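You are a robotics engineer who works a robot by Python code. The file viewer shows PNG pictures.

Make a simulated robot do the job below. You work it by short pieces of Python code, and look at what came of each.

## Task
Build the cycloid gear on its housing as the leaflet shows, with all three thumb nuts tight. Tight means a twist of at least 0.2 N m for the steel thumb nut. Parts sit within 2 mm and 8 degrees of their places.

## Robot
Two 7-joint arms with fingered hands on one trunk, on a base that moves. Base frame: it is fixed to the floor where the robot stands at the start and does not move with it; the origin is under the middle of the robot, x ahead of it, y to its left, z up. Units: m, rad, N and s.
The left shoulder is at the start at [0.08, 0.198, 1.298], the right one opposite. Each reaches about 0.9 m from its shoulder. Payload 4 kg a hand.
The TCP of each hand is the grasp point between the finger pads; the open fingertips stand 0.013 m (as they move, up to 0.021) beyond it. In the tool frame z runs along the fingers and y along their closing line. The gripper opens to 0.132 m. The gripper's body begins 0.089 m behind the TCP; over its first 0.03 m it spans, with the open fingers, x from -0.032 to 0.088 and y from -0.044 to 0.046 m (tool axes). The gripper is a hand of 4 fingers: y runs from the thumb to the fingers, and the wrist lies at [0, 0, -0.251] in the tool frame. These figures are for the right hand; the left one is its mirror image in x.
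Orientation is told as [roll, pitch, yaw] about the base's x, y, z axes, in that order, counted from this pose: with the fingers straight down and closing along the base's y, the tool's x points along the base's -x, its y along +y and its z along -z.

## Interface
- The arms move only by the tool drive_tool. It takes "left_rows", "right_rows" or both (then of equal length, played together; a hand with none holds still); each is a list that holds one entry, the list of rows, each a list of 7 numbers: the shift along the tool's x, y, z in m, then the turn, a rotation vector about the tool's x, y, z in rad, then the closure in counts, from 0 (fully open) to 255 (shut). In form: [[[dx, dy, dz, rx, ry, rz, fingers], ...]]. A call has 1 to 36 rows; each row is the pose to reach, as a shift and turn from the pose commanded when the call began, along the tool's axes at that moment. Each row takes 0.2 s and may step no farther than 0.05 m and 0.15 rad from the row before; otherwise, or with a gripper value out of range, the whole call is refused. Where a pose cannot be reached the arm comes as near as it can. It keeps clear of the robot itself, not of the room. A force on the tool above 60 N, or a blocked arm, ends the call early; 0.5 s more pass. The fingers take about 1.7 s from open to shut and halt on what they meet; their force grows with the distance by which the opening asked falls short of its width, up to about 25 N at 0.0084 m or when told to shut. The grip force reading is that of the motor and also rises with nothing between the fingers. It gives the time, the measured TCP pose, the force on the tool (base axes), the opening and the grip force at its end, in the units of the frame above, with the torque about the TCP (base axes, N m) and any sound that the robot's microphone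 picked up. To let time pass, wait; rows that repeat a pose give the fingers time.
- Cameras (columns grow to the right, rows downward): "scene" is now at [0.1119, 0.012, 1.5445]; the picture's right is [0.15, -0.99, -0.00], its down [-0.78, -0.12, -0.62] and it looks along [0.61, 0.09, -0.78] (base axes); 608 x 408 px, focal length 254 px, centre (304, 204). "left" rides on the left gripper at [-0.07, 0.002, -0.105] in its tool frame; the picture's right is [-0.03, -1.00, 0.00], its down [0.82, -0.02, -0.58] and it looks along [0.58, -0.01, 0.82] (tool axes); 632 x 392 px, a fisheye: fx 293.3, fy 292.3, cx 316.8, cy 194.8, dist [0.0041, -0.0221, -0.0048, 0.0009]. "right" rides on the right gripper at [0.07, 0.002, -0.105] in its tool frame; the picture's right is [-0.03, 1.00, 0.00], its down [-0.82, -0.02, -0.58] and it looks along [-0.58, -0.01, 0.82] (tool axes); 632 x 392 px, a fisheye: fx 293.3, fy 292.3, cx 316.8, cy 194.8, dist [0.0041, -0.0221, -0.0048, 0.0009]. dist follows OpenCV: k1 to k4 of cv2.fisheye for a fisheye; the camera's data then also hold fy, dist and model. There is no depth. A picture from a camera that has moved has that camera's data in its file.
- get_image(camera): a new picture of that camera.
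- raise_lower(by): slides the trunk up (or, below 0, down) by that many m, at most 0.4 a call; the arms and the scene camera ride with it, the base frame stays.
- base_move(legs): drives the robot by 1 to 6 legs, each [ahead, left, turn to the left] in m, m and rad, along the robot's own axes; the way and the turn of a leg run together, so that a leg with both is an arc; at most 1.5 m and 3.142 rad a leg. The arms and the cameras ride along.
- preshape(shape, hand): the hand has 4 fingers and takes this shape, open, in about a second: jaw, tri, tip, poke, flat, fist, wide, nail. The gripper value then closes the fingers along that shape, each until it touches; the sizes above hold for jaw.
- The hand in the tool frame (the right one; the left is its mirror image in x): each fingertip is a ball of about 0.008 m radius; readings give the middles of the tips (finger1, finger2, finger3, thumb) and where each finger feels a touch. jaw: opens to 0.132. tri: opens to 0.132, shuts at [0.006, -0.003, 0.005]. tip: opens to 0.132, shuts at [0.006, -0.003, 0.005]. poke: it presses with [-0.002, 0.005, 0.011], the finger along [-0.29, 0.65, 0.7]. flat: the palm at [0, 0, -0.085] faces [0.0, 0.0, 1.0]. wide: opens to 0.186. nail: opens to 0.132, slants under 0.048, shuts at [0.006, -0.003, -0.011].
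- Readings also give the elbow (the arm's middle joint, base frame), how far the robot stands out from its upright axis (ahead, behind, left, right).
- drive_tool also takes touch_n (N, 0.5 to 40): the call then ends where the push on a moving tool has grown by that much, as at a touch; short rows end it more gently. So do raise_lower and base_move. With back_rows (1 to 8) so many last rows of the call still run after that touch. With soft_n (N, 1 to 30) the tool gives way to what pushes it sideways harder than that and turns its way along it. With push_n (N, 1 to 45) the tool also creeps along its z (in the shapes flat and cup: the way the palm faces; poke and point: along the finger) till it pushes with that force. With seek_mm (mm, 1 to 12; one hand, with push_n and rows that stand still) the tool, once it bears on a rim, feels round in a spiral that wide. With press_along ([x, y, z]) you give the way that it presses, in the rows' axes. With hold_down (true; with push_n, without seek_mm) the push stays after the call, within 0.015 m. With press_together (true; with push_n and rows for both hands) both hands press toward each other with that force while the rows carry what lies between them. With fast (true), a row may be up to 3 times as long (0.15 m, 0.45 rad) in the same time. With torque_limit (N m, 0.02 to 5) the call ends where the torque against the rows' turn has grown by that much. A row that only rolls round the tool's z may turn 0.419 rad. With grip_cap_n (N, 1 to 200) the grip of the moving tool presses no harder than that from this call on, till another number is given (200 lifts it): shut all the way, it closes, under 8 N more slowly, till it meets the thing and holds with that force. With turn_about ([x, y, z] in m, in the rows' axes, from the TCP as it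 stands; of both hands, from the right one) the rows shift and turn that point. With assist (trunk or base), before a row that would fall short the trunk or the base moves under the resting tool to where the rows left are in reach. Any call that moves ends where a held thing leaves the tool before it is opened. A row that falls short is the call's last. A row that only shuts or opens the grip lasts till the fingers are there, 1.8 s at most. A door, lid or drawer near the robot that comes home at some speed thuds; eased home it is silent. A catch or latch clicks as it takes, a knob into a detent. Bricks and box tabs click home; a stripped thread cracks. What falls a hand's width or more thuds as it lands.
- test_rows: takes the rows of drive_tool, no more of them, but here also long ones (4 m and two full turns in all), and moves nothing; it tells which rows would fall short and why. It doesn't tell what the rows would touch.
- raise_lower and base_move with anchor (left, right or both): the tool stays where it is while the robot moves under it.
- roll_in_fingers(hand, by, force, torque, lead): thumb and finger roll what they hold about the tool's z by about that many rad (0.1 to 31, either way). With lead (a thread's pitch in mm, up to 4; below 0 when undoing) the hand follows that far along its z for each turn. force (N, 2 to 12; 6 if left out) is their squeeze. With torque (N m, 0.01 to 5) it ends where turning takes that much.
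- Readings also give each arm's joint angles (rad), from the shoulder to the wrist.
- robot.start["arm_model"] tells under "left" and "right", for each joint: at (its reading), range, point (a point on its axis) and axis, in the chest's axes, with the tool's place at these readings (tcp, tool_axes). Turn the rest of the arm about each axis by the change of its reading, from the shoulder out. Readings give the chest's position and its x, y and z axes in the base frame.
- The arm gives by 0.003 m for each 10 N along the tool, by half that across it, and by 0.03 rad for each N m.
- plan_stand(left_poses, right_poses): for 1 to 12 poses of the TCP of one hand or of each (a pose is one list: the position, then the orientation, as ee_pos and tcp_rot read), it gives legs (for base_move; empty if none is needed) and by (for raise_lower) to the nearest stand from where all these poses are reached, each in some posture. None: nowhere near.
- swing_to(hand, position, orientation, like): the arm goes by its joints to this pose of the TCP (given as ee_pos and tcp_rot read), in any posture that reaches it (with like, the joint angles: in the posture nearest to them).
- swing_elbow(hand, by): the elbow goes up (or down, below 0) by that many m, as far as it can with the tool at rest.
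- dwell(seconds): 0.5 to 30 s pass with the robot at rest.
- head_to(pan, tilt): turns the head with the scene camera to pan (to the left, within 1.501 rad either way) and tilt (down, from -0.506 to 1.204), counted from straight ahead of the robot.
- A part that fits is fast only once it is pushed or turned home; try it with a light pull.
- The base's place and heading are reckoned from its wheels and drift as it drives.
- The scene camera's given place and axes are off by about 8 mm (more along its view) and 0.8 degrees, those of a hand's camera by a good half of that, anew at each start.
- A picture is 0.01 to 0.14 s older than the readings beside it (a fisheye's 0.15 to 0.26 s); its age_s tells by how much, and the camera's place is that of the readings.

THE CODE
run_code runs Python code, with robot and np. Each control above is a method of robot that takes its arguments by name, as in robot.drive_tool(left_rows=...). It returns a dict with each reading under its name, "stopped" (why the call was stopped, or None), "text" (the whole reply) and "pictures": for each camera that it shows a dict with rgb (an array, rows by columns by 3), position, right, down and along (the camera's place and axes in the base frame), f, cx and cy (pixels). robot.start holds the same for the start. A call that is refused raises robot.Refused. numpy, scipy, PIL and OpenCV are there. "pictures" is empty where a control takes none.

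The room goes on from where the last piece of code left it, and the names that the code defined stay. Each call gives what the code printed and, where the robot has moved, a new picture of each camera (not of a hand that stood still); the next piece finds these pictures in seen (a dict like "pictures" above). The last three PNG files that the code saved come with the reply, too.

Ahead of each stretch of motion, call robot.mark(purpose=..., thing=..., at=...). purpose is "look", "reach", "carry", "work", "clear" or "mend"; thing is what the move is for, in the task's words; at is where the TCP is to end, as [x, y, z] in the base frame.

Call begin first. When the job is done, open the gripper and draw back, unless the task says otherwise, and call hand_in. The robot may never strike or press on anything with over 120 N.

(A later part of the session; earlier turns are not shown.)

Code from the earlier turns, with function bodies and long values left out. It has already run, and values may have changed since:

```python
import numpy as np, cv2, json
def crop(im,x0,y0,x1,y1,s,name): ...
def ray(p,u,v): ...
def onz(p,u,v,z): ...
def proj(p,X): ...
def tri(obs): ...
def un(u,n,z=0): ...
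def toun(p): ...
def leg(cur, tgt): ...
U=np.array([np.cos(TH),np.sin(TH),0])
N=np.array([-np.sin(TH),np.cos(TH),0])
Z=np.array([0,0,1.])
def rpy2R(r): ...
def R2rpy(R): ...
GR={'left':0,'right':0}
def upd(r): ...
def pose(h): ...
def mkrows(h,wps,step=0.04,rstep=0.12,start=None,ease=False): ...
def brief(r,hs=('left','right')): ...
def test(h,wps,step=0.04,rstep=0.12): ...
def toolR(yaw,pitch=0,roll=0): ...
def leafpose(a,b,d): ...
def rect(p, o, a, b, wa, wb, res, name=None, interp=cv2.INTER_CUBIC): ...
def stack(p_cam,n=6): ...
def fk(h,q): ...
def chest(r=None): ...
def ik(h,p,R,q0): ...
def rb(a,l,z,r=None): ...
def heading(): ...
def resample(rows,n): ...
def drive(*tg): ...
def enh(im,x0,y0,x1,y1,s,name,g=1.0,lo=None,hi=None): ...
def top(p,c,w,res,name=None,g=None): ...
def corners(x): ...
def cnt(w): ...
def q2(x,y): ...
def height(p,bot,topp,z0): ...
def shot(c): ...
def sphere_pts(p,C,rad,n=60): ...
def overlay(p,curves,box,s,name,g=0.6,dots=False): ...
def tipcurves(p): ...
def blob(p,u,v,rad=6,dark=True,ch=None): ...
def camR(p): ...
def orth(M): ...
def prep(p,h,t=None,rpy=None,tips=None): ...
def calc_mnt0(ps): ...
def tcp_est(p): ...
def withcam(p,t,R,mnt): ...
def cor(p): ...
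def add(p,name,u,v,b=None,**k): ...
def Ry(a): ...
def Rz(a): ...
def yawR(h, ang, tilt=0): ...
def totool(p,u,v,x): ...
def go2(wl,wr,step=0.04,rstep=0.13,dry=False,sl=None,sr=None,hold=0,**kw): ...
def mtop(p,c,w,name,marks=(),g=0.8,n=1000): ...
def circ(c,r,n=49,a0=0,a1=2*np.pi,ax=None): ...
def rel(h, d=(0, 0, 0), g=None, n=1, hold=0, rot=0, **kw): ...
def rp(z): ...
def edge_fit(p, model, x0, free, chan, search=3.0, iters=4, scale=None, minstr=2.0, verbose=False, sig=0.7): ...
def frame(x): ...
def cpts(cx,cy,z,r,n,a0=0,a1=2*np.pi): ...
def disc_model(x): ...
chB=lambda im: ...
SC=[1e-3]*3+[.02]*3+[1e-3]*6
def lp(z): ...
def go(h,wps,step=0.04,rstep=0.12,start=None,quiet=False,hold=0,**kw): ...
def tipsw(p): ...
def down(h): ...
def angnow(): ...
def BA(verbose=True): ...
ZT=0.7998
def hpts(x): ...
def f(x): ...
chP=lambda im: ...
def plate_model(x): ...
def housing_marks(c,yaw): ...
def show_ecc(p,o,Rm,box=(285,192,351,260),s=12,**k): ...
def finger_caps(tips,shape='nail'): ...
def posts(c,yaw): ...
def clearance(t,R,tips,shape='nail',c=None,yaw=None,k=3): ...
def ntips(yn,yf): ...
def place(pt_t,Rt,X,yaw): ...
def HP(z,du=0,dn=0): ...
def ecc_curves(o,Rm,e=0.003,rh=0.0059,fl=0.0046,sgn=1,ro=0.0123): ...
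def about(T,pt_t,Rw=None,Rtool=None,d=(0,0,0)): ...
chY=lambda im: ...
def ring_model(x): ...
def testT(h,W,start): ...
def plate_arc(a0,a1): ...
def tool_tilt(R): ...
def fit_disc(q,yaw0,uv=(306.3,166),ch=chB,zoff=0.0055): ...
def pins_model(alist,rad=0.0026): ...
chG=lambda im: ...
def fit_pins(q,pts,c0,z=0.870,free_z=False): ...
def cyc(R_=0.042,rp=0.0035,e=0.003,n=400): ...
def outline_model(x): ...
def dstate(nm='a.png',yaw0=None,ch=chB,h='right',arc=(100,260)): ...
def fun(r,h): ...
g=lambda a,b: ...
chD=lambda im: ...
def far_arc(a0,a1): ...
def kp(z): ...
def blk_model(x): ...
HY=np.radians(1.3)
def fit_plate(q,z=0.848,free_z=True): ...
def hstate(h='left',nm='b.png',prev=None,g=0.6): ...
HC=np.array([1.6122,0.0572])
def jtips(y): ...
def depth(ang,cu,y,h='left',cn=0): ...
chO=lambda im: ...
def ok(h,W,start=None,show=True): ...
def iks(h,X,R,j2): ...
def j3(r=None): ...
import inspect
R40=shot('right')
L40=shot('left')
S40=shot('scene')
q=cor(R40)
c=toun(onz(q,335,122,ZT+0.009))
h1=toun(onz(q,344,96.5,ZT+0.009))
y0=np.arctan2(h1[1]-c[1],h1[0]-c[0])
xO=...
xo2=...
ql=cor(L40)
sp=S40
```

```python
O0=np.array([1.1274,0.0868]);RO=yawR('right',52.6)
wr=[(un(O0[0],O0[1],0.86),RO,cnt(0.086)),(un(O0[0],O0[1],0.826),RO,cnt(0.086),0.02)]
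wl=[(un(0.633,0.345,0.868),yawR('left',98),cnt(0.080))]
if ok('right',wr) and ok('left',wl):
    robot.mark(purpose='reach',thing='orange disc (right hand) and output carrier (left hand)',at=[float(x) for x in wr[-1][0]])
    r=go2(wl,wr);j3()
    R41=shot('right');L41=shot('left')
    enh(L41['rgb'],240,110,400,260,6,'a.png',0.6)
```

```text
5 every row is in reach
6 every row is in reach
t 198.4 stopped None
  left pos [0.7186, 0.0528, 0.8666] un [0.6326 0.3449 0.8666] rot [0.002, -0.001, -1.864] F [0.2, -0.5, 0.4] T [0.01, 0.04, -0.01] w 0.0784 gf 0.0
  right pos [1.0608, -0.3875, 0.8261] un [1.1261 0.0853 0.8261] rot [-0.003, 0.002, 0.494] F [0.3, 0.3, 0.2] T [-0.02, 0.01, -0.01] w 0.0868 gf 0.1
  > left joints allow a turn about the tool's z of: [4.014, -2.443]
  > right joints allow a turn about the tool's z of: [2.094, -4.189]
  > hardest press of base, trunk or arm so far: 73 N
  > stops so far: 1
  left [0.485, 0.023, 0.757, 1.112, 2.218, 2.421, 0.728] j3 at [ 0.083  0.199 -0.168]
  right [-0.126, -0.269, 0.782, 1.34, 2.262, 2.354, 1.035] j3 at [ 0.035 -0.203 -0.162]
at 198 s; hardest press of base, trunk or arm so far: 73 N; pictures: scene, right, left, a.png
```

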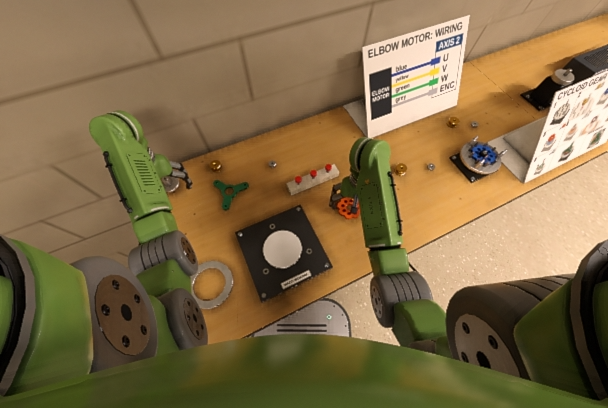

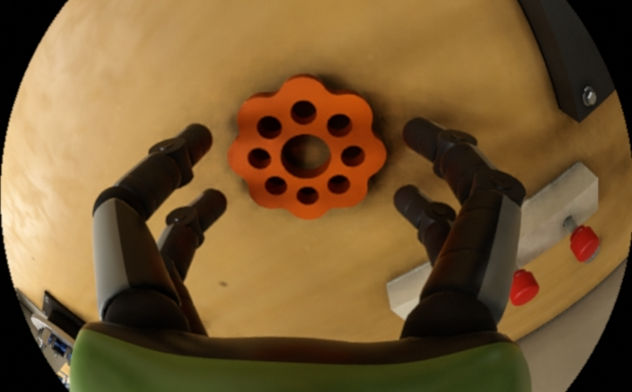

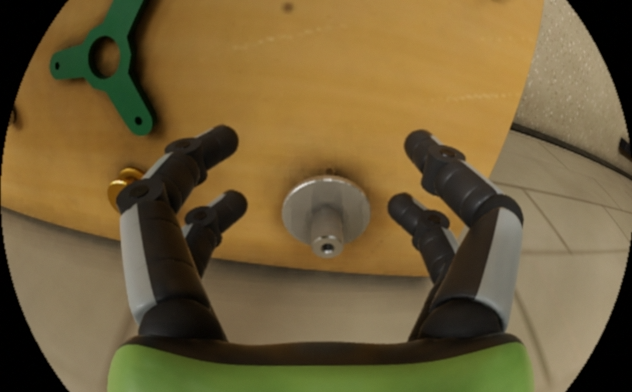

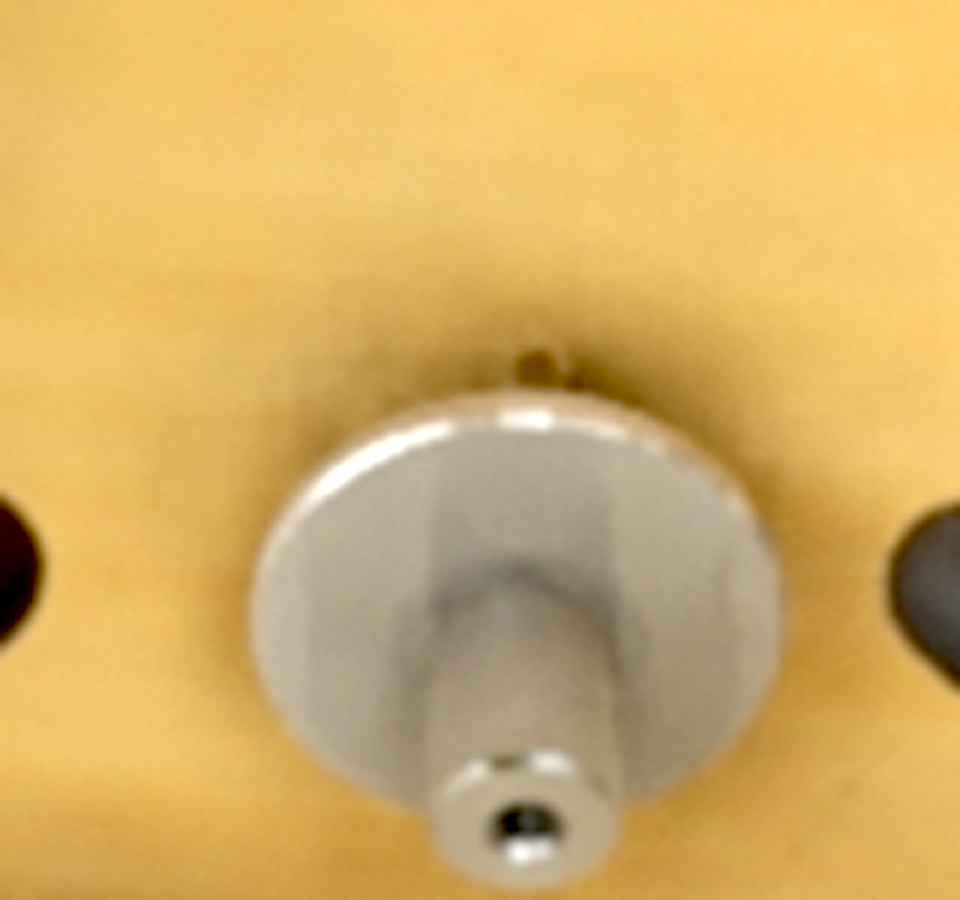

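```python
def sshot(h,n=6):
    p=shot(h);ims=[p['rgb'].astype(np.float32)]+[robot.get_image(camera=h)['pictures'][h]['rgb'].astype(np.float32) for i in range(n-1)]
    p['rgb']=np.mean(ims,0);return p
L42=sshot('left');ql=cor(L42)
enh(L42['rgb'],305,155,355,195,20,'a.png',0.8)
enh(L42['rgb'],275,160,380,265,10,'b.png',1.3)
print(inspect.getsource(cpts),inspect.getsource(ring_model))
q=cor(R41);xO,E=edge_fit(q,disc_model,xO,[0,1,2,5,7,8],chO,search=3,scale=SC,verbose=True);o,Rm=frame(xO);print(xO,np.degrees(xO[5])%45,'tool',q['T'][1].T@(o-q['T'][0]),toun(q['T'][0]))
# the same shaft-top hole in two pictures
crop(L40['rgb'],490,190,560,270,12,'c.png')
```

```text
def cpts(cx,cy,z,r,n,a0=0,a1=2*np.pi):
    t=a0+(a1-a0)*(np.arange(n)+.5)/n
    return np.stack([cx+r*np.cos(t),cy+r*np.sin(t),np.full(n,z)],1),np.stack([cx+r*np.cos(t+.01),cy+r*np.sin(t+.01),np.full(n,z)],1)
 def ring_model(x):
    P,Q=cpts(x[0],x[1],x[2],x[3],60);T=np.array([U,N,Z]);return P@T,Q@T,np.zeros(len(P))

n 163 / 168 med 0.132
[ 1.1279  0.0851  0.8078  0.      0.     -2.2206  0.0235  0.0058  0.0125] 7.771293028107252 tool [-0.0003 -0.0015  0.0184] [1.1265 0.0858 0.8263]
at 198 s; hardest press of base, trunk or arm so far: 73 N; pictures: a.png, b.png, c.png
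```

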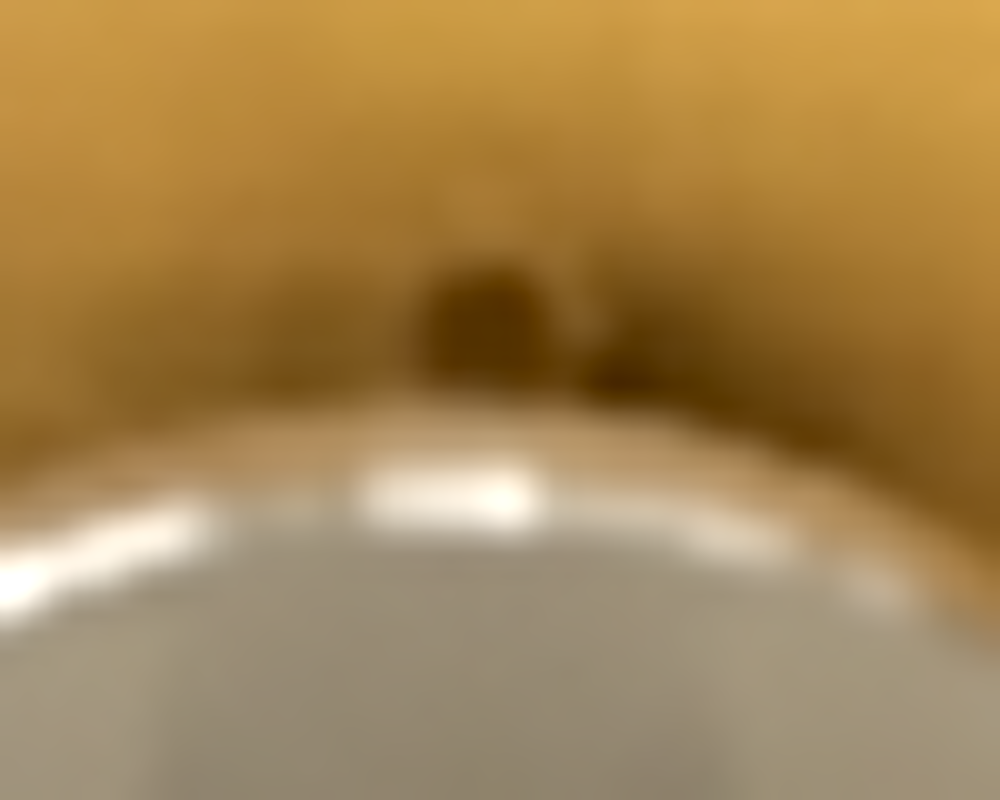

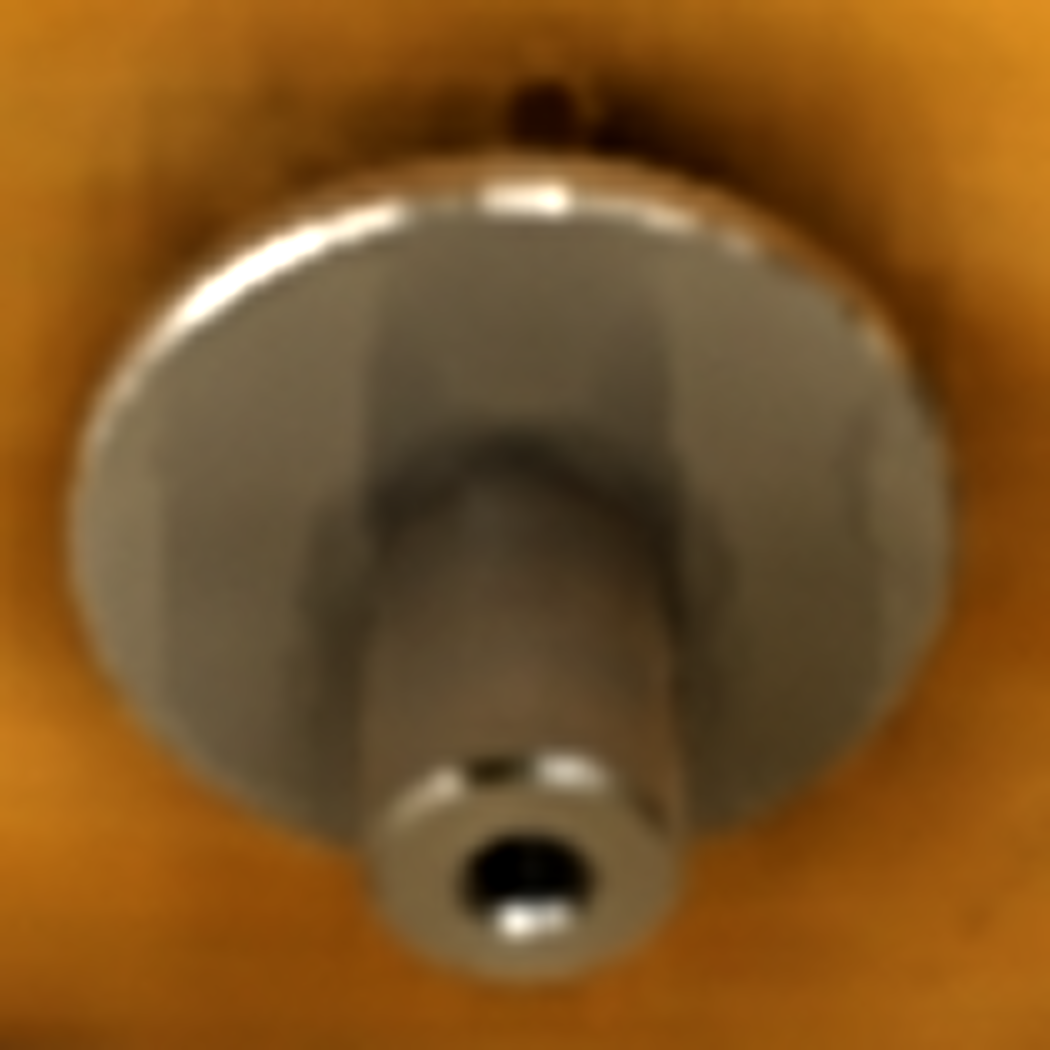

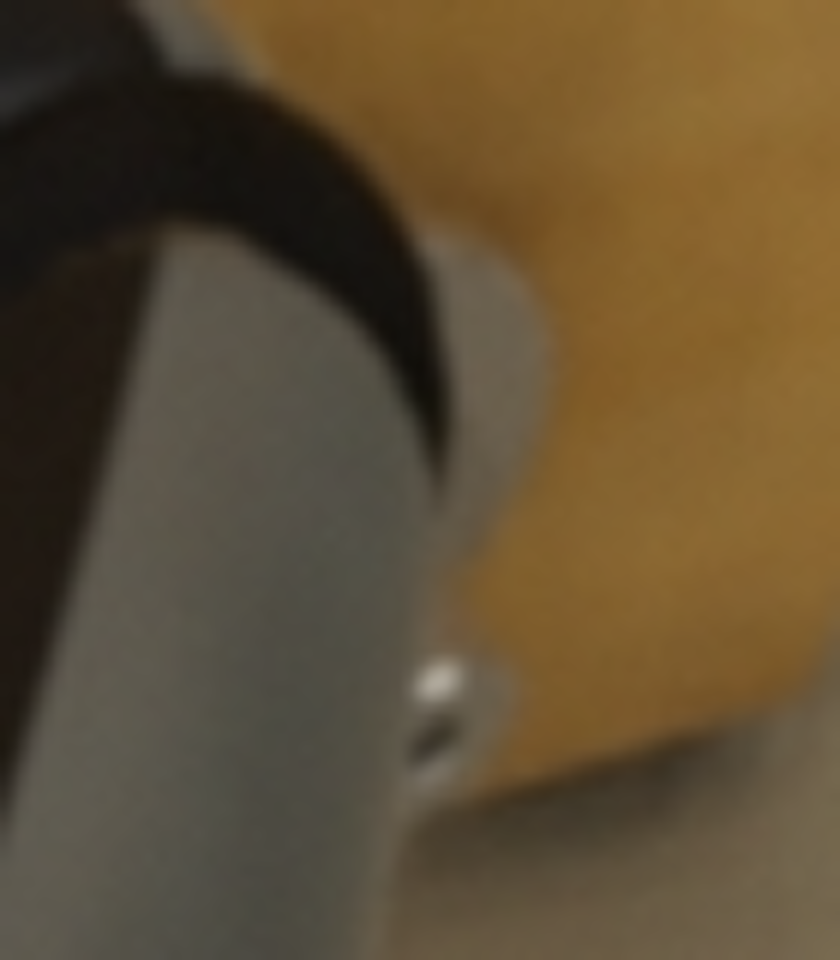

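```python
X,e=tri([(ql,327.3,248.0),(cor(L40),525.6,250.7)]);CT=toun(X);print('shaft top',CT,e)
chS=lambda im:im[...,2]-0.45*im[...,0]
def arcm(a0,a1,n=40,sg=0):
    def m(x):
        P,Q=cpts(x[0],x[1],x[2],x[3],n,np.radians(a0),np.radians(a1));T=np.array([U,N,Z]);return P@T,Q@T,np.full(len(P),sg)
    return m
def multi(*ms):
    def m(x):
        A=[f(x) for f in ms];return tuple(np.concatenate([a[i] for a in A]) for i in range(3))
    return m
far=multi(arcm(5,70),arcm(125,190))
for z0 in (0.818,0.821,0.824,0.827):
    c=toun(onz(ql,325.7,213.5,z0));rr=np.linalg.norm(toun(onz(ql,281.5,213.5,z0))-c)
    x,E=edge_fit(ql,far,[c[0],c[1],z0,rr],[0,1,3],chS,search=3,scale=[1e-3]*4,verbose=True);print(x)
st=arcm(0,200)
c=toun(onz(ql,327.3,246,CT[2]));xs,E=edge_fit(ql,multi(arcm(30,165)),[c[0],c[1],CT[2],0.0085],[0,1,3],chS,search=3,scale=[1e-3]*4,verbose=True);print('shaft',xs)
for zp in (0.7998,0.803,0.806):
    print(zp,[toun(onz(ql,329.2,vv,zp))[:2].round(4) for vv in (167,170.5)])
```

```text
shaft top [0.6169 0.401  0.8511] [0.0008332779896053412, 0.000833277989605705]
n 80 / 80 med 0.124
[0.6164 0.4036 0.818  0.0319]
n 80 / 80 med 0.124
[0.617  0.4012 0.821  0.0313]
n 80 / 80 med 0.124
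[0.6175 0.3988 0.824  0.0307]
n 80 / 80 med 0.124
[0.618  0.3963 0.827  0.0301]
n 40 / 40 med 0.005
shaft [0.6172 0.4012 0.8511 0.0099]
0.7998 [array([0.6191, 0.3737]), array([0.6186, 0.3765])]
0.803 [array([0.6196, 0.3719]), array([0.6191, 0.3747])]
0.806 [array([0.62  , 0.3702]), array([0.6195, 0.3729])]
at 198 s; hardest press of base, trunk or arm so far: 73 N; pictures: none, as the robot has not moved
```

```python
CC=np.array([0.6171,0.4011]);FJ={'left':np.array([0.01775,0.0,0.0055]),'right':np.array([-0.018,0,0.005])}
RLc=yawR('left',93.4);tl=un(CC[0],CC[1],0.8425)-RLc@FJ['left']
wl=[(tl,RLc,cnt(0.040),0.025)]
wr=[(un(1.1279,0.0853,0.8175),yawR('right',52.8),cnt(0.082),0.01)]
robot.mark(purpose='reach',thing='output carrier shaft (left hand) and orange disc (right hand)',at=[float(x) for x in tl])
r=go2(wl,wr,sl=ql['T'],sr=q['T'])
robot.mark(purpose='reach',thing='orange disc',at=[float(x) for x in un(1.1279,0.0853,0.814)])
r=rel('right',(0,0,-0.006),n=3,touch_n=2)
L43=sshot('left');R43=shot('right');ql=cor(L43);q=cor(R43)
xO,E=edge_fit(q,disc_model,xO,[0,1,2,5,7,8],chO,search=3,scale=SC,verbose=True);o,Rm=frame(xO);print(xO,np.degrees(xO[5])%45,'tool',q['T'][1].T@(o-q['T'][0]),toun(q['T'][0]))
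print(L43['tips'],toun(ql['T'][0]))
overlay(ql,[proj(ql,circ(un(*CC,0.821),0.0313)),proj(ql,circ(un(*CC,0.851),0.0099))]+[proj(ql,circ(un(CC[0]+0.0235*np.cos(np.radians(273.4)),CC[1]+0.0235*np.sin(np.radians(273.4)),ZT),0.003,13))],(245,90,405,260),6,'a.png',dots=True)
```

```text
t 200.1 stopped None
  left pos [0.723, 0.0936, 0.8477] un [0.6198 0.3839 0.8477] rot [0.003, 0.001, -1.93] F [0.7, 0.2, -0.2] T [0.03, 0.01, 0.01] w 0.0376 gf 0.1
  right pos [1.0625, -0.3884, 0.8171] un [1.1281 0.0852 0.8171] rot [0.001, -0.005, 0.493] F [0.0, 0.0, -0.5] T [0.04, 0.0, 0.04] w 0.0803 gf 0.0
  > left joints allow a turn about the tool's z of: [3.84, -2.269]
  > right joints allow a turn about the tool's z of: [2.094, -4.189]
  > hardest press of base, trunk or arm so far: 73 N
  > stops so far: 1
t 201.3 stopped stopped in row 3 (right hand): the force on the tool changed by as much as was asked; the commanded pose now lies on the row's line, as far along as the tool got
  right pos [1.0624, -0.3881, 0.8142] un [1.1278 0.0854 0.8142] rot [0.001, -0.004, 0.493] F [0.9, -0.2, -0.2] T [0.03, -0.01, -0.01] w 0.0806 gf 0.2
  > right joints allow a turn about the tool's z of: [1.92, -4.189]
  > hardest press of base, trunk or arm so far: 73 N
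  > stops so far: 1
  > stopped in row 3 (right hand): the force on the tool changed by as much as was asked; the commanded pose now lies on the row's line, as far along as the tool got
n 164 / 168 med 0.137
[ 1.1281  0.0862  0.8084  0.      0.     -2.2253  0.0235  0.0059  0.0125] 7.500032538655219 tool [-0.0005  0.0001  0.0064] [1.1279 0.0857 0.8148]
[[-0.0181  0.0276  0.0053]
 [ 0.0186  0.0283  0.0052]
 [ 0.0182 -0.0283  0.0042]
 [-0.0178 -0.0276  0.0057]] [0.62   0.3844 0.848 ]
at 201 s; hardest press of base, trunk or arm so far: 73 N; pictures: scene, right, left, a.png
```

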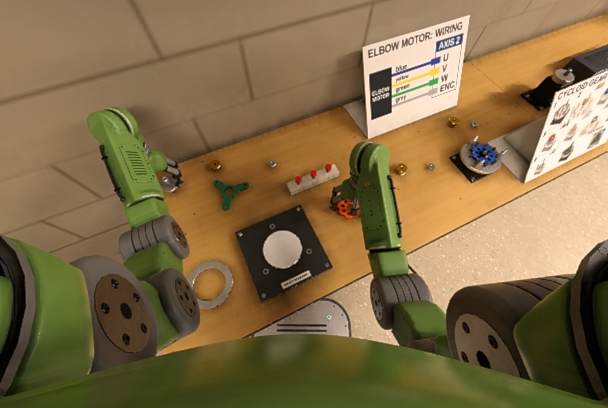

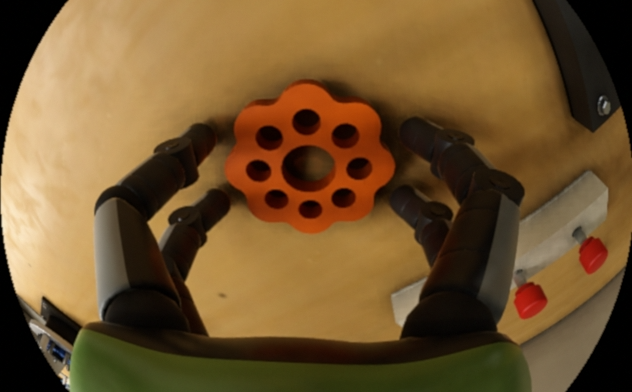

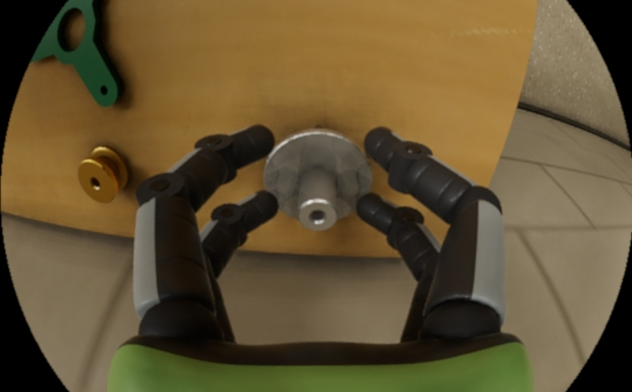

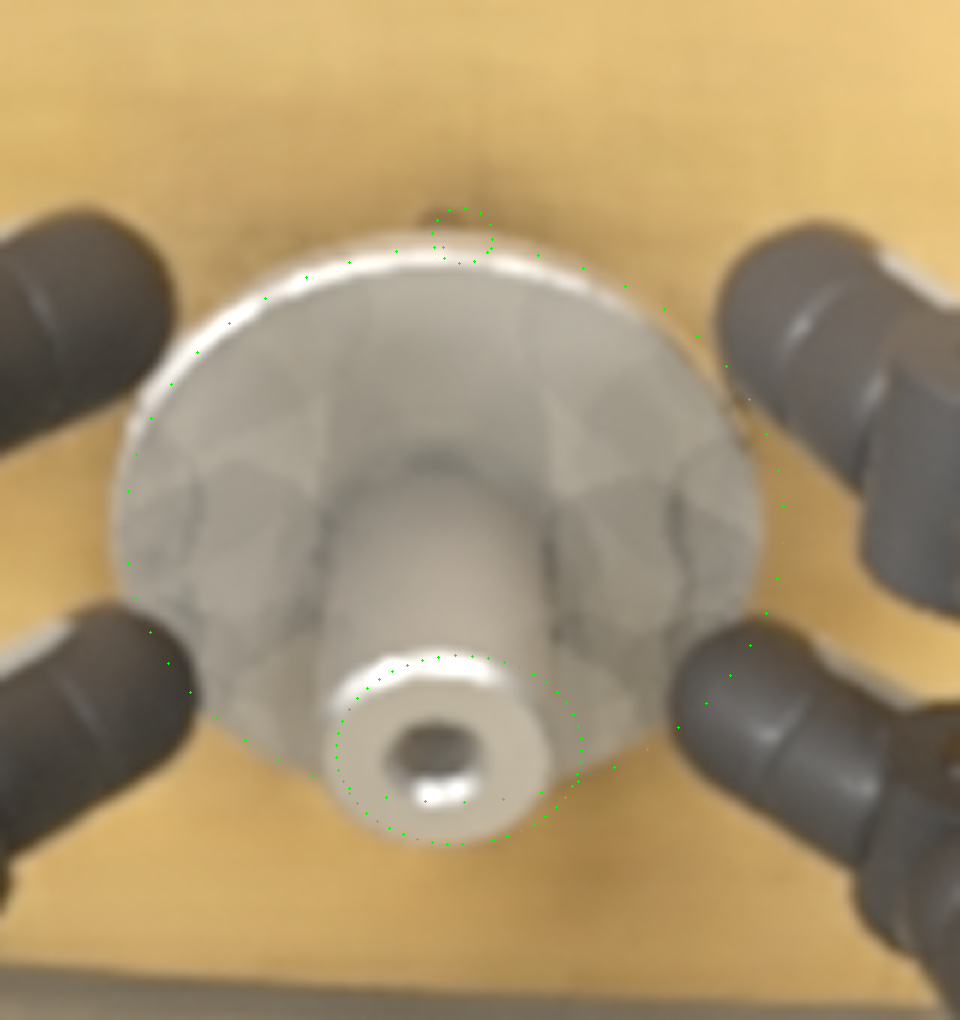

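```python
t,R=ql['T']
near=multi(arcm(0,25,10),arcm(160,185,10),arcm(320,360,12),arcm(185,225,12))
xd,E=edge_fit(ql,near,[CC[0]+0.0016,CC[1],0.8205,0.031],[0,1,3],chS,search=3,scale=[1e-3]*4,verbose=True);print('disc',xd,R.T@(un(*xd[:3])-t))
xs,E=edge_fit(ql,arcm(-10,190),[CC[0]+0.0016,CC[1],0.851,0.0092],[0,1,3],lambda im:im.mean(2),search=2,scale=[1e-3]*4,verbose=True);print('shaft',xs,R.T@(un(*xs[:3])-t))
hole=(245+437/6-.5,90+765/6-.5)
X,e=tri([(ql,*hole),(cor(L42),327.3,248.0)]);print(toun(X),e,R.T@(X-t),R.T@(onz(ql,*hole,0.851)-t))
overlay(ql,[proj(ql,circ(un(*xd[:3]),xd[3])),proj(ql,circ(un(*xs[:3]),xs[3]))]+[proj(ql,circ(un(xd[0]+0.0235*np.cos(np.radians(273.4)),xd[1]+0.0235*np.sin(np.radians(273.4)),ZT),0.003,13))],(255,110,385,240),8,'a.png',dots=True)
enh(L43['rgb'],300,115,340,140,24,'b.png',0.8)
```

```text
n 33 / 44 med 0.125
disc [0.619  0.4008 0.8205 0.0311] [ 0.0165 -0.0001  0.0275]
n 40 / 40 med 0.186
shaft [0.6187 0.4019 0.851  0.0091] [ 0.0175 -0.0001 -0.003 ]
[0.6188 0.3961 0.8578] [0.0007084913261262898, 0.000708491326126652] [ 0.0118 -0.0003 -0.0098] [ 0.018  0.    -0.003]
at 201 s; hardest press of base, trunk or arm so far: 73 N; pictures: a.png, b.png
```

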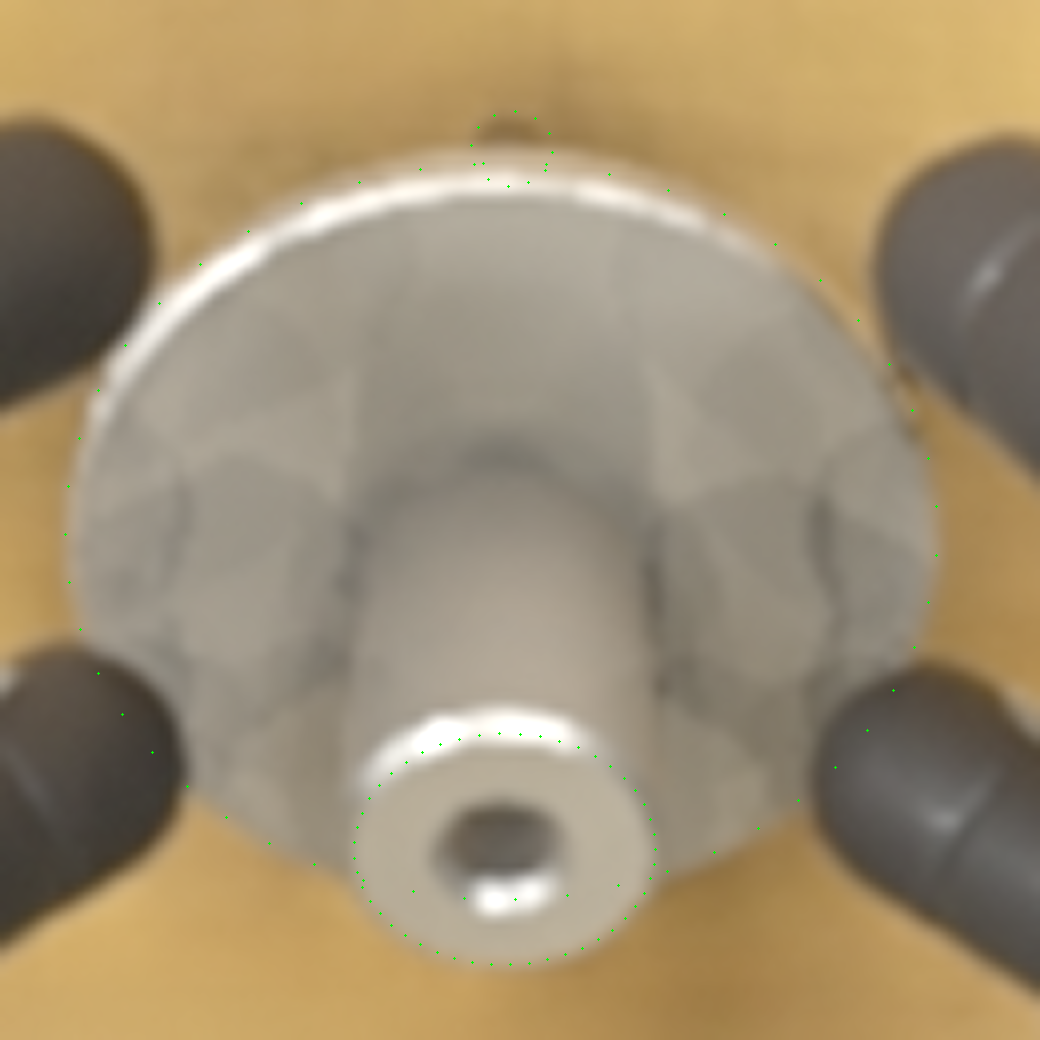

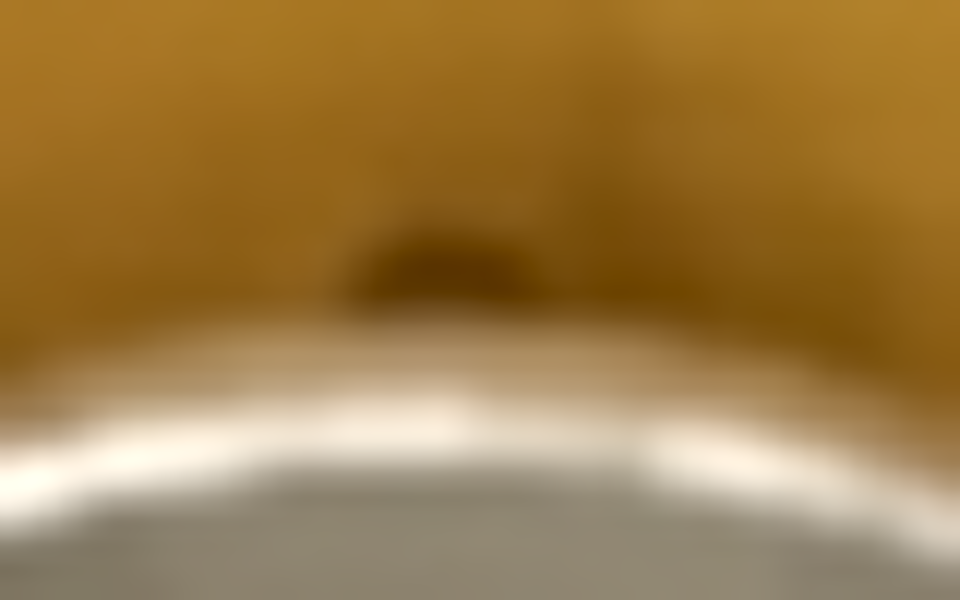

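```python
robot.mark(purpose='reach',thing='orange disc and output carrier')
gl=cnt(0.010);gr=cnt(0.052)
lr=[[-0.0008,0,0,0,0,0,float(round(GR['left']+(gl-GR['left'])*k))] for k in (0.3,0.55,0.8,1,1,1)]
rr=[[0,0,0.0006,0,0,0,float(round(GR['right']+(gr-GR['right'])*k))] for k in (0.3,0.55,0.8,1,1,1)]
r=upd(robot.drive_tool(left_rows=[lr],right_rows=[rr],grip_cap_n=18));GR['left']=gl;GR['right']=gr;brief(r)
L44=shot('left');R44=shot('right');print(L44['tips'],R44['tips'])
enh(L44['rgb'],245,100,395,250,6,'a.png',0.8)
```

```text
t 209.4 stopped None
  left pos [0.7223, 0.0939, 0.8507] un [0.619  0.3839 0.8507] rot [0.003, -0.001, -1.93] F [0.0, 0.5, -0.7] T [0.05, 0.02, 0.02] w 0.0136 gf 11.8
  right pos [1.0624, -0.3886, 0.8137] un [1.128  0.085  0.8137] rot [0.001, -0.004, 0.493] F [-0.1, 0.4, 0.8] T [-0.02, 0.02, -0.01] w 0.0575 gf 18.5
  > left_mean force: [-0.01, 0.02, -0.73]
  > left_touch: [-, [0.0174, 0.0102, 0.0052], [0.0176, -0.0099, 0.0052], -]
  > right_mean force: [-0.17, 0.17, 0.98]
  > right_touch: [[0.0184, 0.0322, 0.0043], [-0.0191, 0.0324, 0.0052], [-0.0186, -0.0326, 0.0051], [0.019, -0.0324, 0.0038]]
  > left joints allow a turn about the tool's z of: [3.84, -2.269]
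  > right joints allow a turn about the tool's z of: [1.92, -4.189]
  > hardest press of base, trunk or arm so far: 73 N
  > stops so far: 1
[[-0.0175  0.0045  0.0014]
 [ 0.0177  0.0154  0.0051]
 [ 0.0187 -0.0156  0.005 ]
 [-0.0185 -0.0077  0.0029]] [[ 0.0178  0.037   0.0048]
 [-0.0187  0.0371  0.0043]
 [-0.0178 -0.0375  0.0046]
 [ 0.0183 -0.0355  0.0046]]
at 209 s; hardest press of base, trunk or arm so far: 73 N; pictures: scene, right, left, a.png
```

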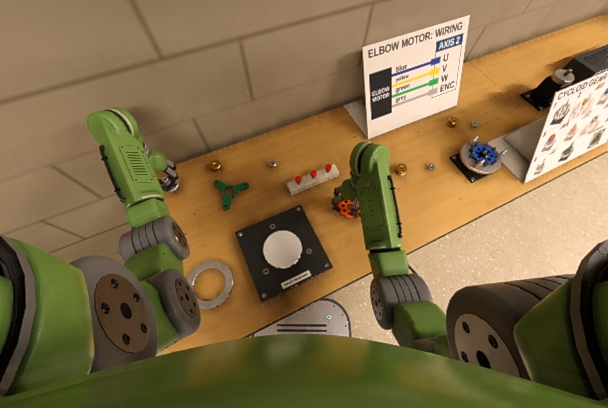

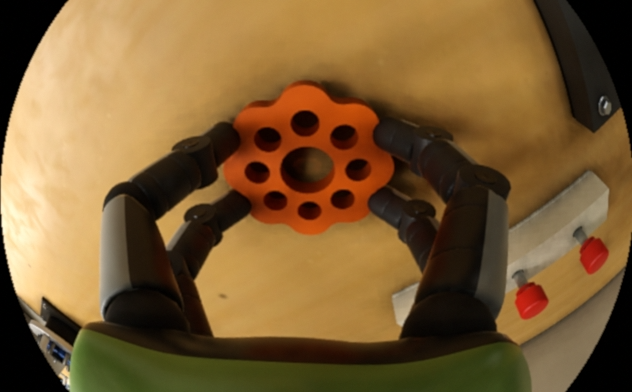

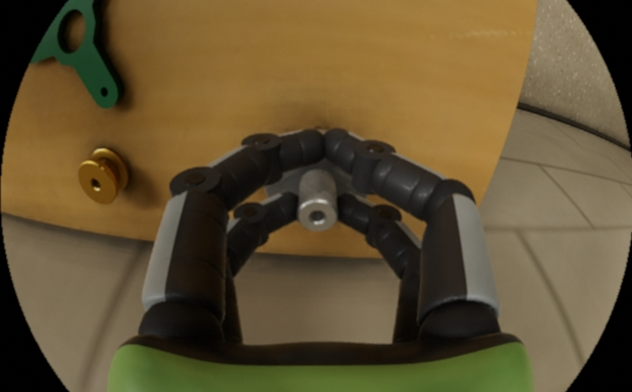

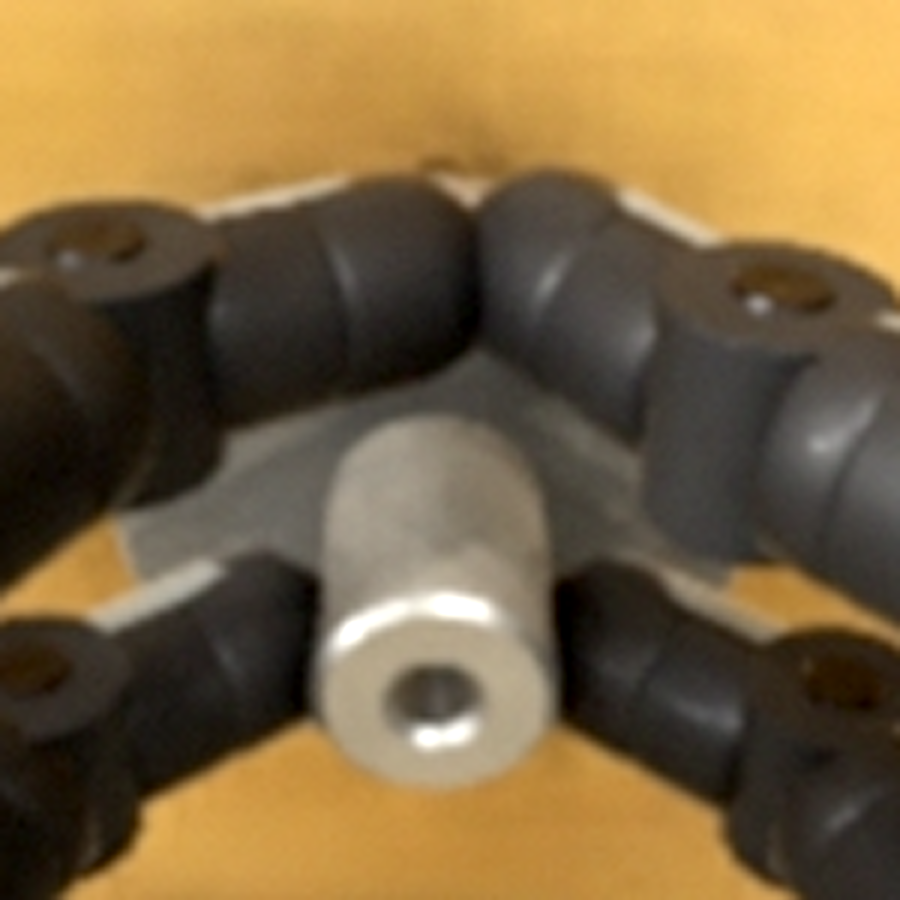

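```python
aH=55.8
def angH(a): return a-aH+angnow()
tl,Rl_=pose('left');tr,Rr_=pose('right')
wl=[(tl+Z*0.012,Rl_,None,0.006),(tl+Z*0.05+N*(-0.005),Rl_,None,0.02),(rb(0.50,0.36,0.95),yawR('left',80),None),(rb(0.46,0.23,0.955),yawR('left',angH(55)),None)]
wr=[(tr+Z*0.012,Rr_,None,0.006),(tr+Z*0.05,Rr_,None,0.02),(rb(0.475,-0.10,0.915),yawR('right',45),None),(rb(0.50,-0.032,0.925),yawR('right',angH(1.3)),None)]
a=ok('left',wl);b=ok('right',wr)
go2(wl,wr,dry=True)
```

```text
11 every row is in reach
11 every row is in reach
11 every row is in reach
left fingertips at the last pose, as now bent (base frame): [[0.807, -0.108, 0.952], [0.842, -0.094, 0.948], [0.823, -0.071, 0.948], [0.8, -0.099, 0.951]]
right fingertips at the last pose, as now bent (base frame): [[1.012, -0.225, 0.921], [1.047, -0.234, 0.921], [1.03, -0.306, 0.92], [0.995, -0.296, 0.922]]
at 209 s; hardest press of base, trunk or arm so far: 73 N; pictures: scene
```

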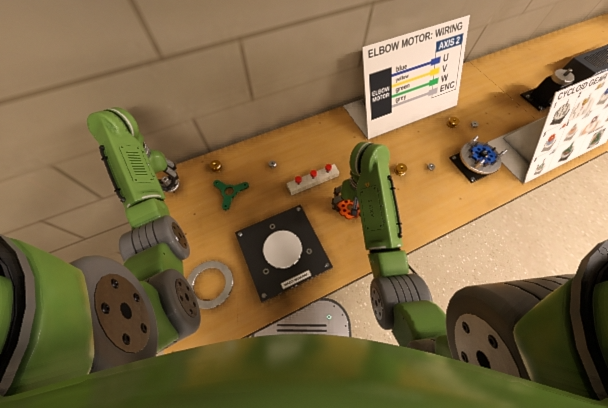

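```python
robot.mark(purpose='carry',thing='orange disc and output carrier',at=[float(x) for x in HP(0.925)])
r=go2(wl,wr,hold=1);j3()
L45=shot('left');R45=shot('right');print(L45['tips'],R45['tips'])
enh(L45['rgb'],245,100,395,250,6,'a.png',0.8)
xd,a,b=fit_disc(cor(R45),np.radians(angH(1.3)),ch=chO);print('in hand',a,np.degrees(xd[5]))
```

```text
t 212.2 stopped None
  left pos [0.8192, -0.0944, 0.9526] un [0.785  0.2524 0.9526] rot [-0.001, -0.001, -2.445] F [-0.7, 0.1, -1.5] T [0.02, 0.03, -0.04] w 0.0137 gf 12.4
  right pos [1.0207, -0.266, 0.9253] un [1.0394 0.1794 0.9253] rot [-0.002, 0.008, -0.241] F [0.1, -0.2, -0.6] T [-0.02, 0.02, -0.03] w 0.0575 gf 17.8
  > left_touch: [-, [0.0178, 0.0101, 0.0049], [0.018, -0.0096, 0.0051], -]
  > right_touch: [[0.0194, 0.0323, 0.0053], [-0.0184, 0.032, 0.0051], [-0.0191, -0.0318, 0.0045], [0.0189, -0.0319, 0.0039]]
  > left joints allow a turn about the tool's z of: [3.491, -2.793]
  > right joints allow a turn about the tool's z of: [1.396, -5.061]
  > hardest press of base, trunk or arm so far: 73 N
  > stops so far: 1
  left [0.084, -0.412, 1.356, 1.107, 1.887, 2.815, 0.22] j3 at [ 0.012  0.192 -0.154]
  right [-0.374, 0.075, 0.777, 1.201, 1.874, 2.838, 1.625] j3 at [ 0.091 -0.193 -0.167]
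[[-0.0182  0.0033 -0.0003]
 [ 0.0177  0.0154  0.0051]
 [ 0.0187 -0.0156  0.005 ]
 [-0.0185 -0.0077  0.0029]] [[ 0.0178  0.037   0.0048]
 [-0.0187  0.0371  0.0043]
 [-0.0178 -0.0375  0.0046]
 [ 0.0183 -0.0355  0.0046]]
n 161 / 168 med 0.144
in hand [-0.0007 -0.0005  0.0059] 10.613651168509431
at 212 s; hardest press of base, trunk or arm so far: 73 N; pictures: scene, right, left, a.png
```

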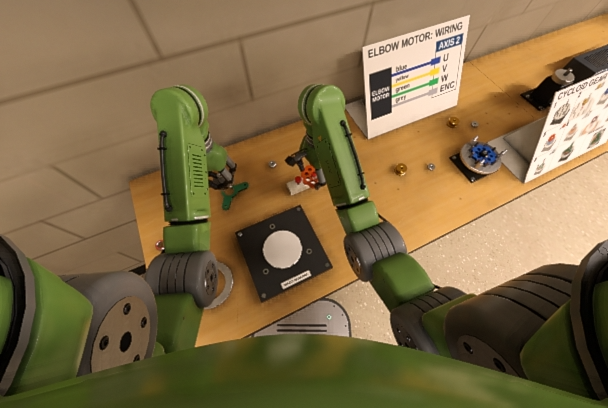

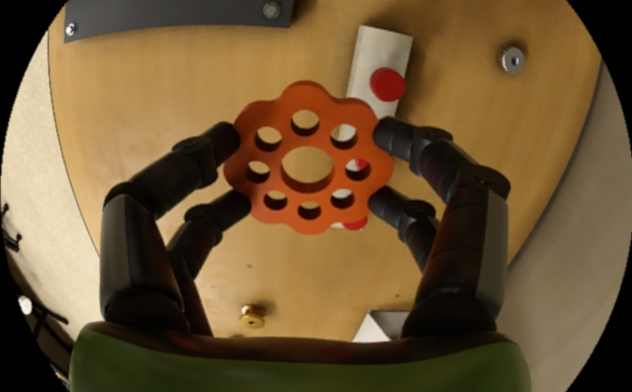

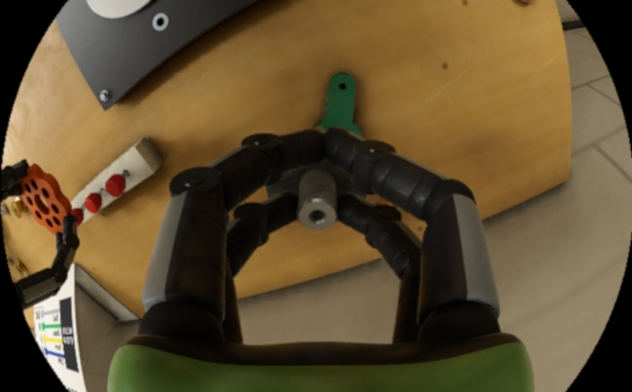

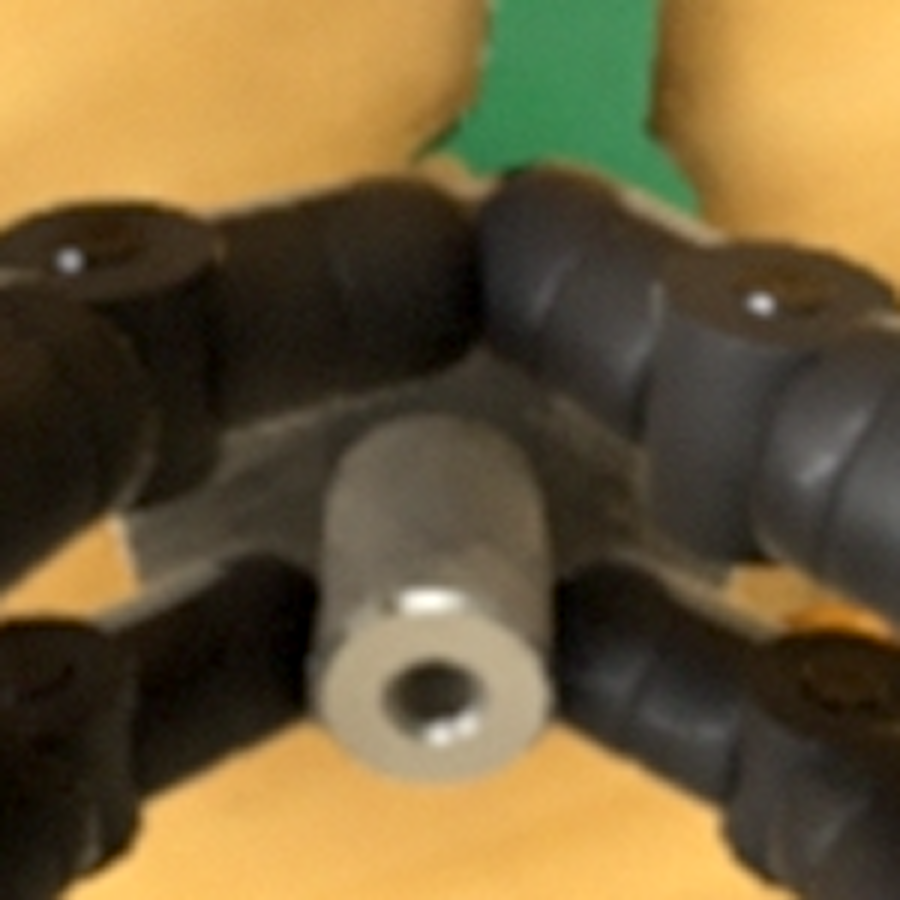

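```python
print('nutA',toun(onz(cor(R45),513.5,61,ZT+0.008)))
robot.mark(purpose='carry',thing='orange disc',at=[float(x) for x in HP(0.925)])
r=drive((1.30,-0.34,np.radians(-35)));j3()
R46=shot('right');L46=shot('left');q=cor(R46)
overlay(q,[proj(q,c) for c in housing_marks(HC,HY)],(195,20,420,245),4.5,'a.png',dots=True)
```

```text
nutA [0.9599 0.3483 0.8078]
base [ 1.3047 -0.3405  0.    ] -0.6089359893082802
t 215.5 stopped None
  left pos [1.3236, -0.4199, 0.9514] un [1.3788 0.1644 0.9514] rot [0.001, -0.003, -2.624] F [0.7, 1.1, -1.4] T [-0.03, 0.0, -0.03] w 0.0137 gf 11.9
  right pos [1.4928, -0.6251, 0.9269] un [1.6177 0.0474 0.9269] rot [0.001, -0.002, -0.419] F [0.5, 0.1, -0.2] T [0.02, -0.03, -0.02] w 0.0572 gf 17.5
  > left_touch: [-, [0.0188, 0.0102, 0.006], [0.0174, -0.0095, 0.0053], -]
  > right_touch: [[0.019, 0.032, 0.0044], [-0.0199, 0.0315, 0.0052], [-0.0193, -0.0324, 0.0054], [0.0189, -0.0321, 0.0051]]
  > hardest press of base, trunk or arm so far: 73 N
  > stops so far: 1
  left [0.084, -0.414, 1.356, 1.105, 1.888, 2.817, 0.218] j3 at [ 0.012  0.192 -0.154]
  right [-0.375, 0.072, 0.775, 1.21, 1.871, 2.833, 1.628] j3 at [ 0.091 -0.193 -0.167]
at 216 s; hardest press of base, trunk or arm so far: 73 N; pictures: scene, right, left, a.png
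```

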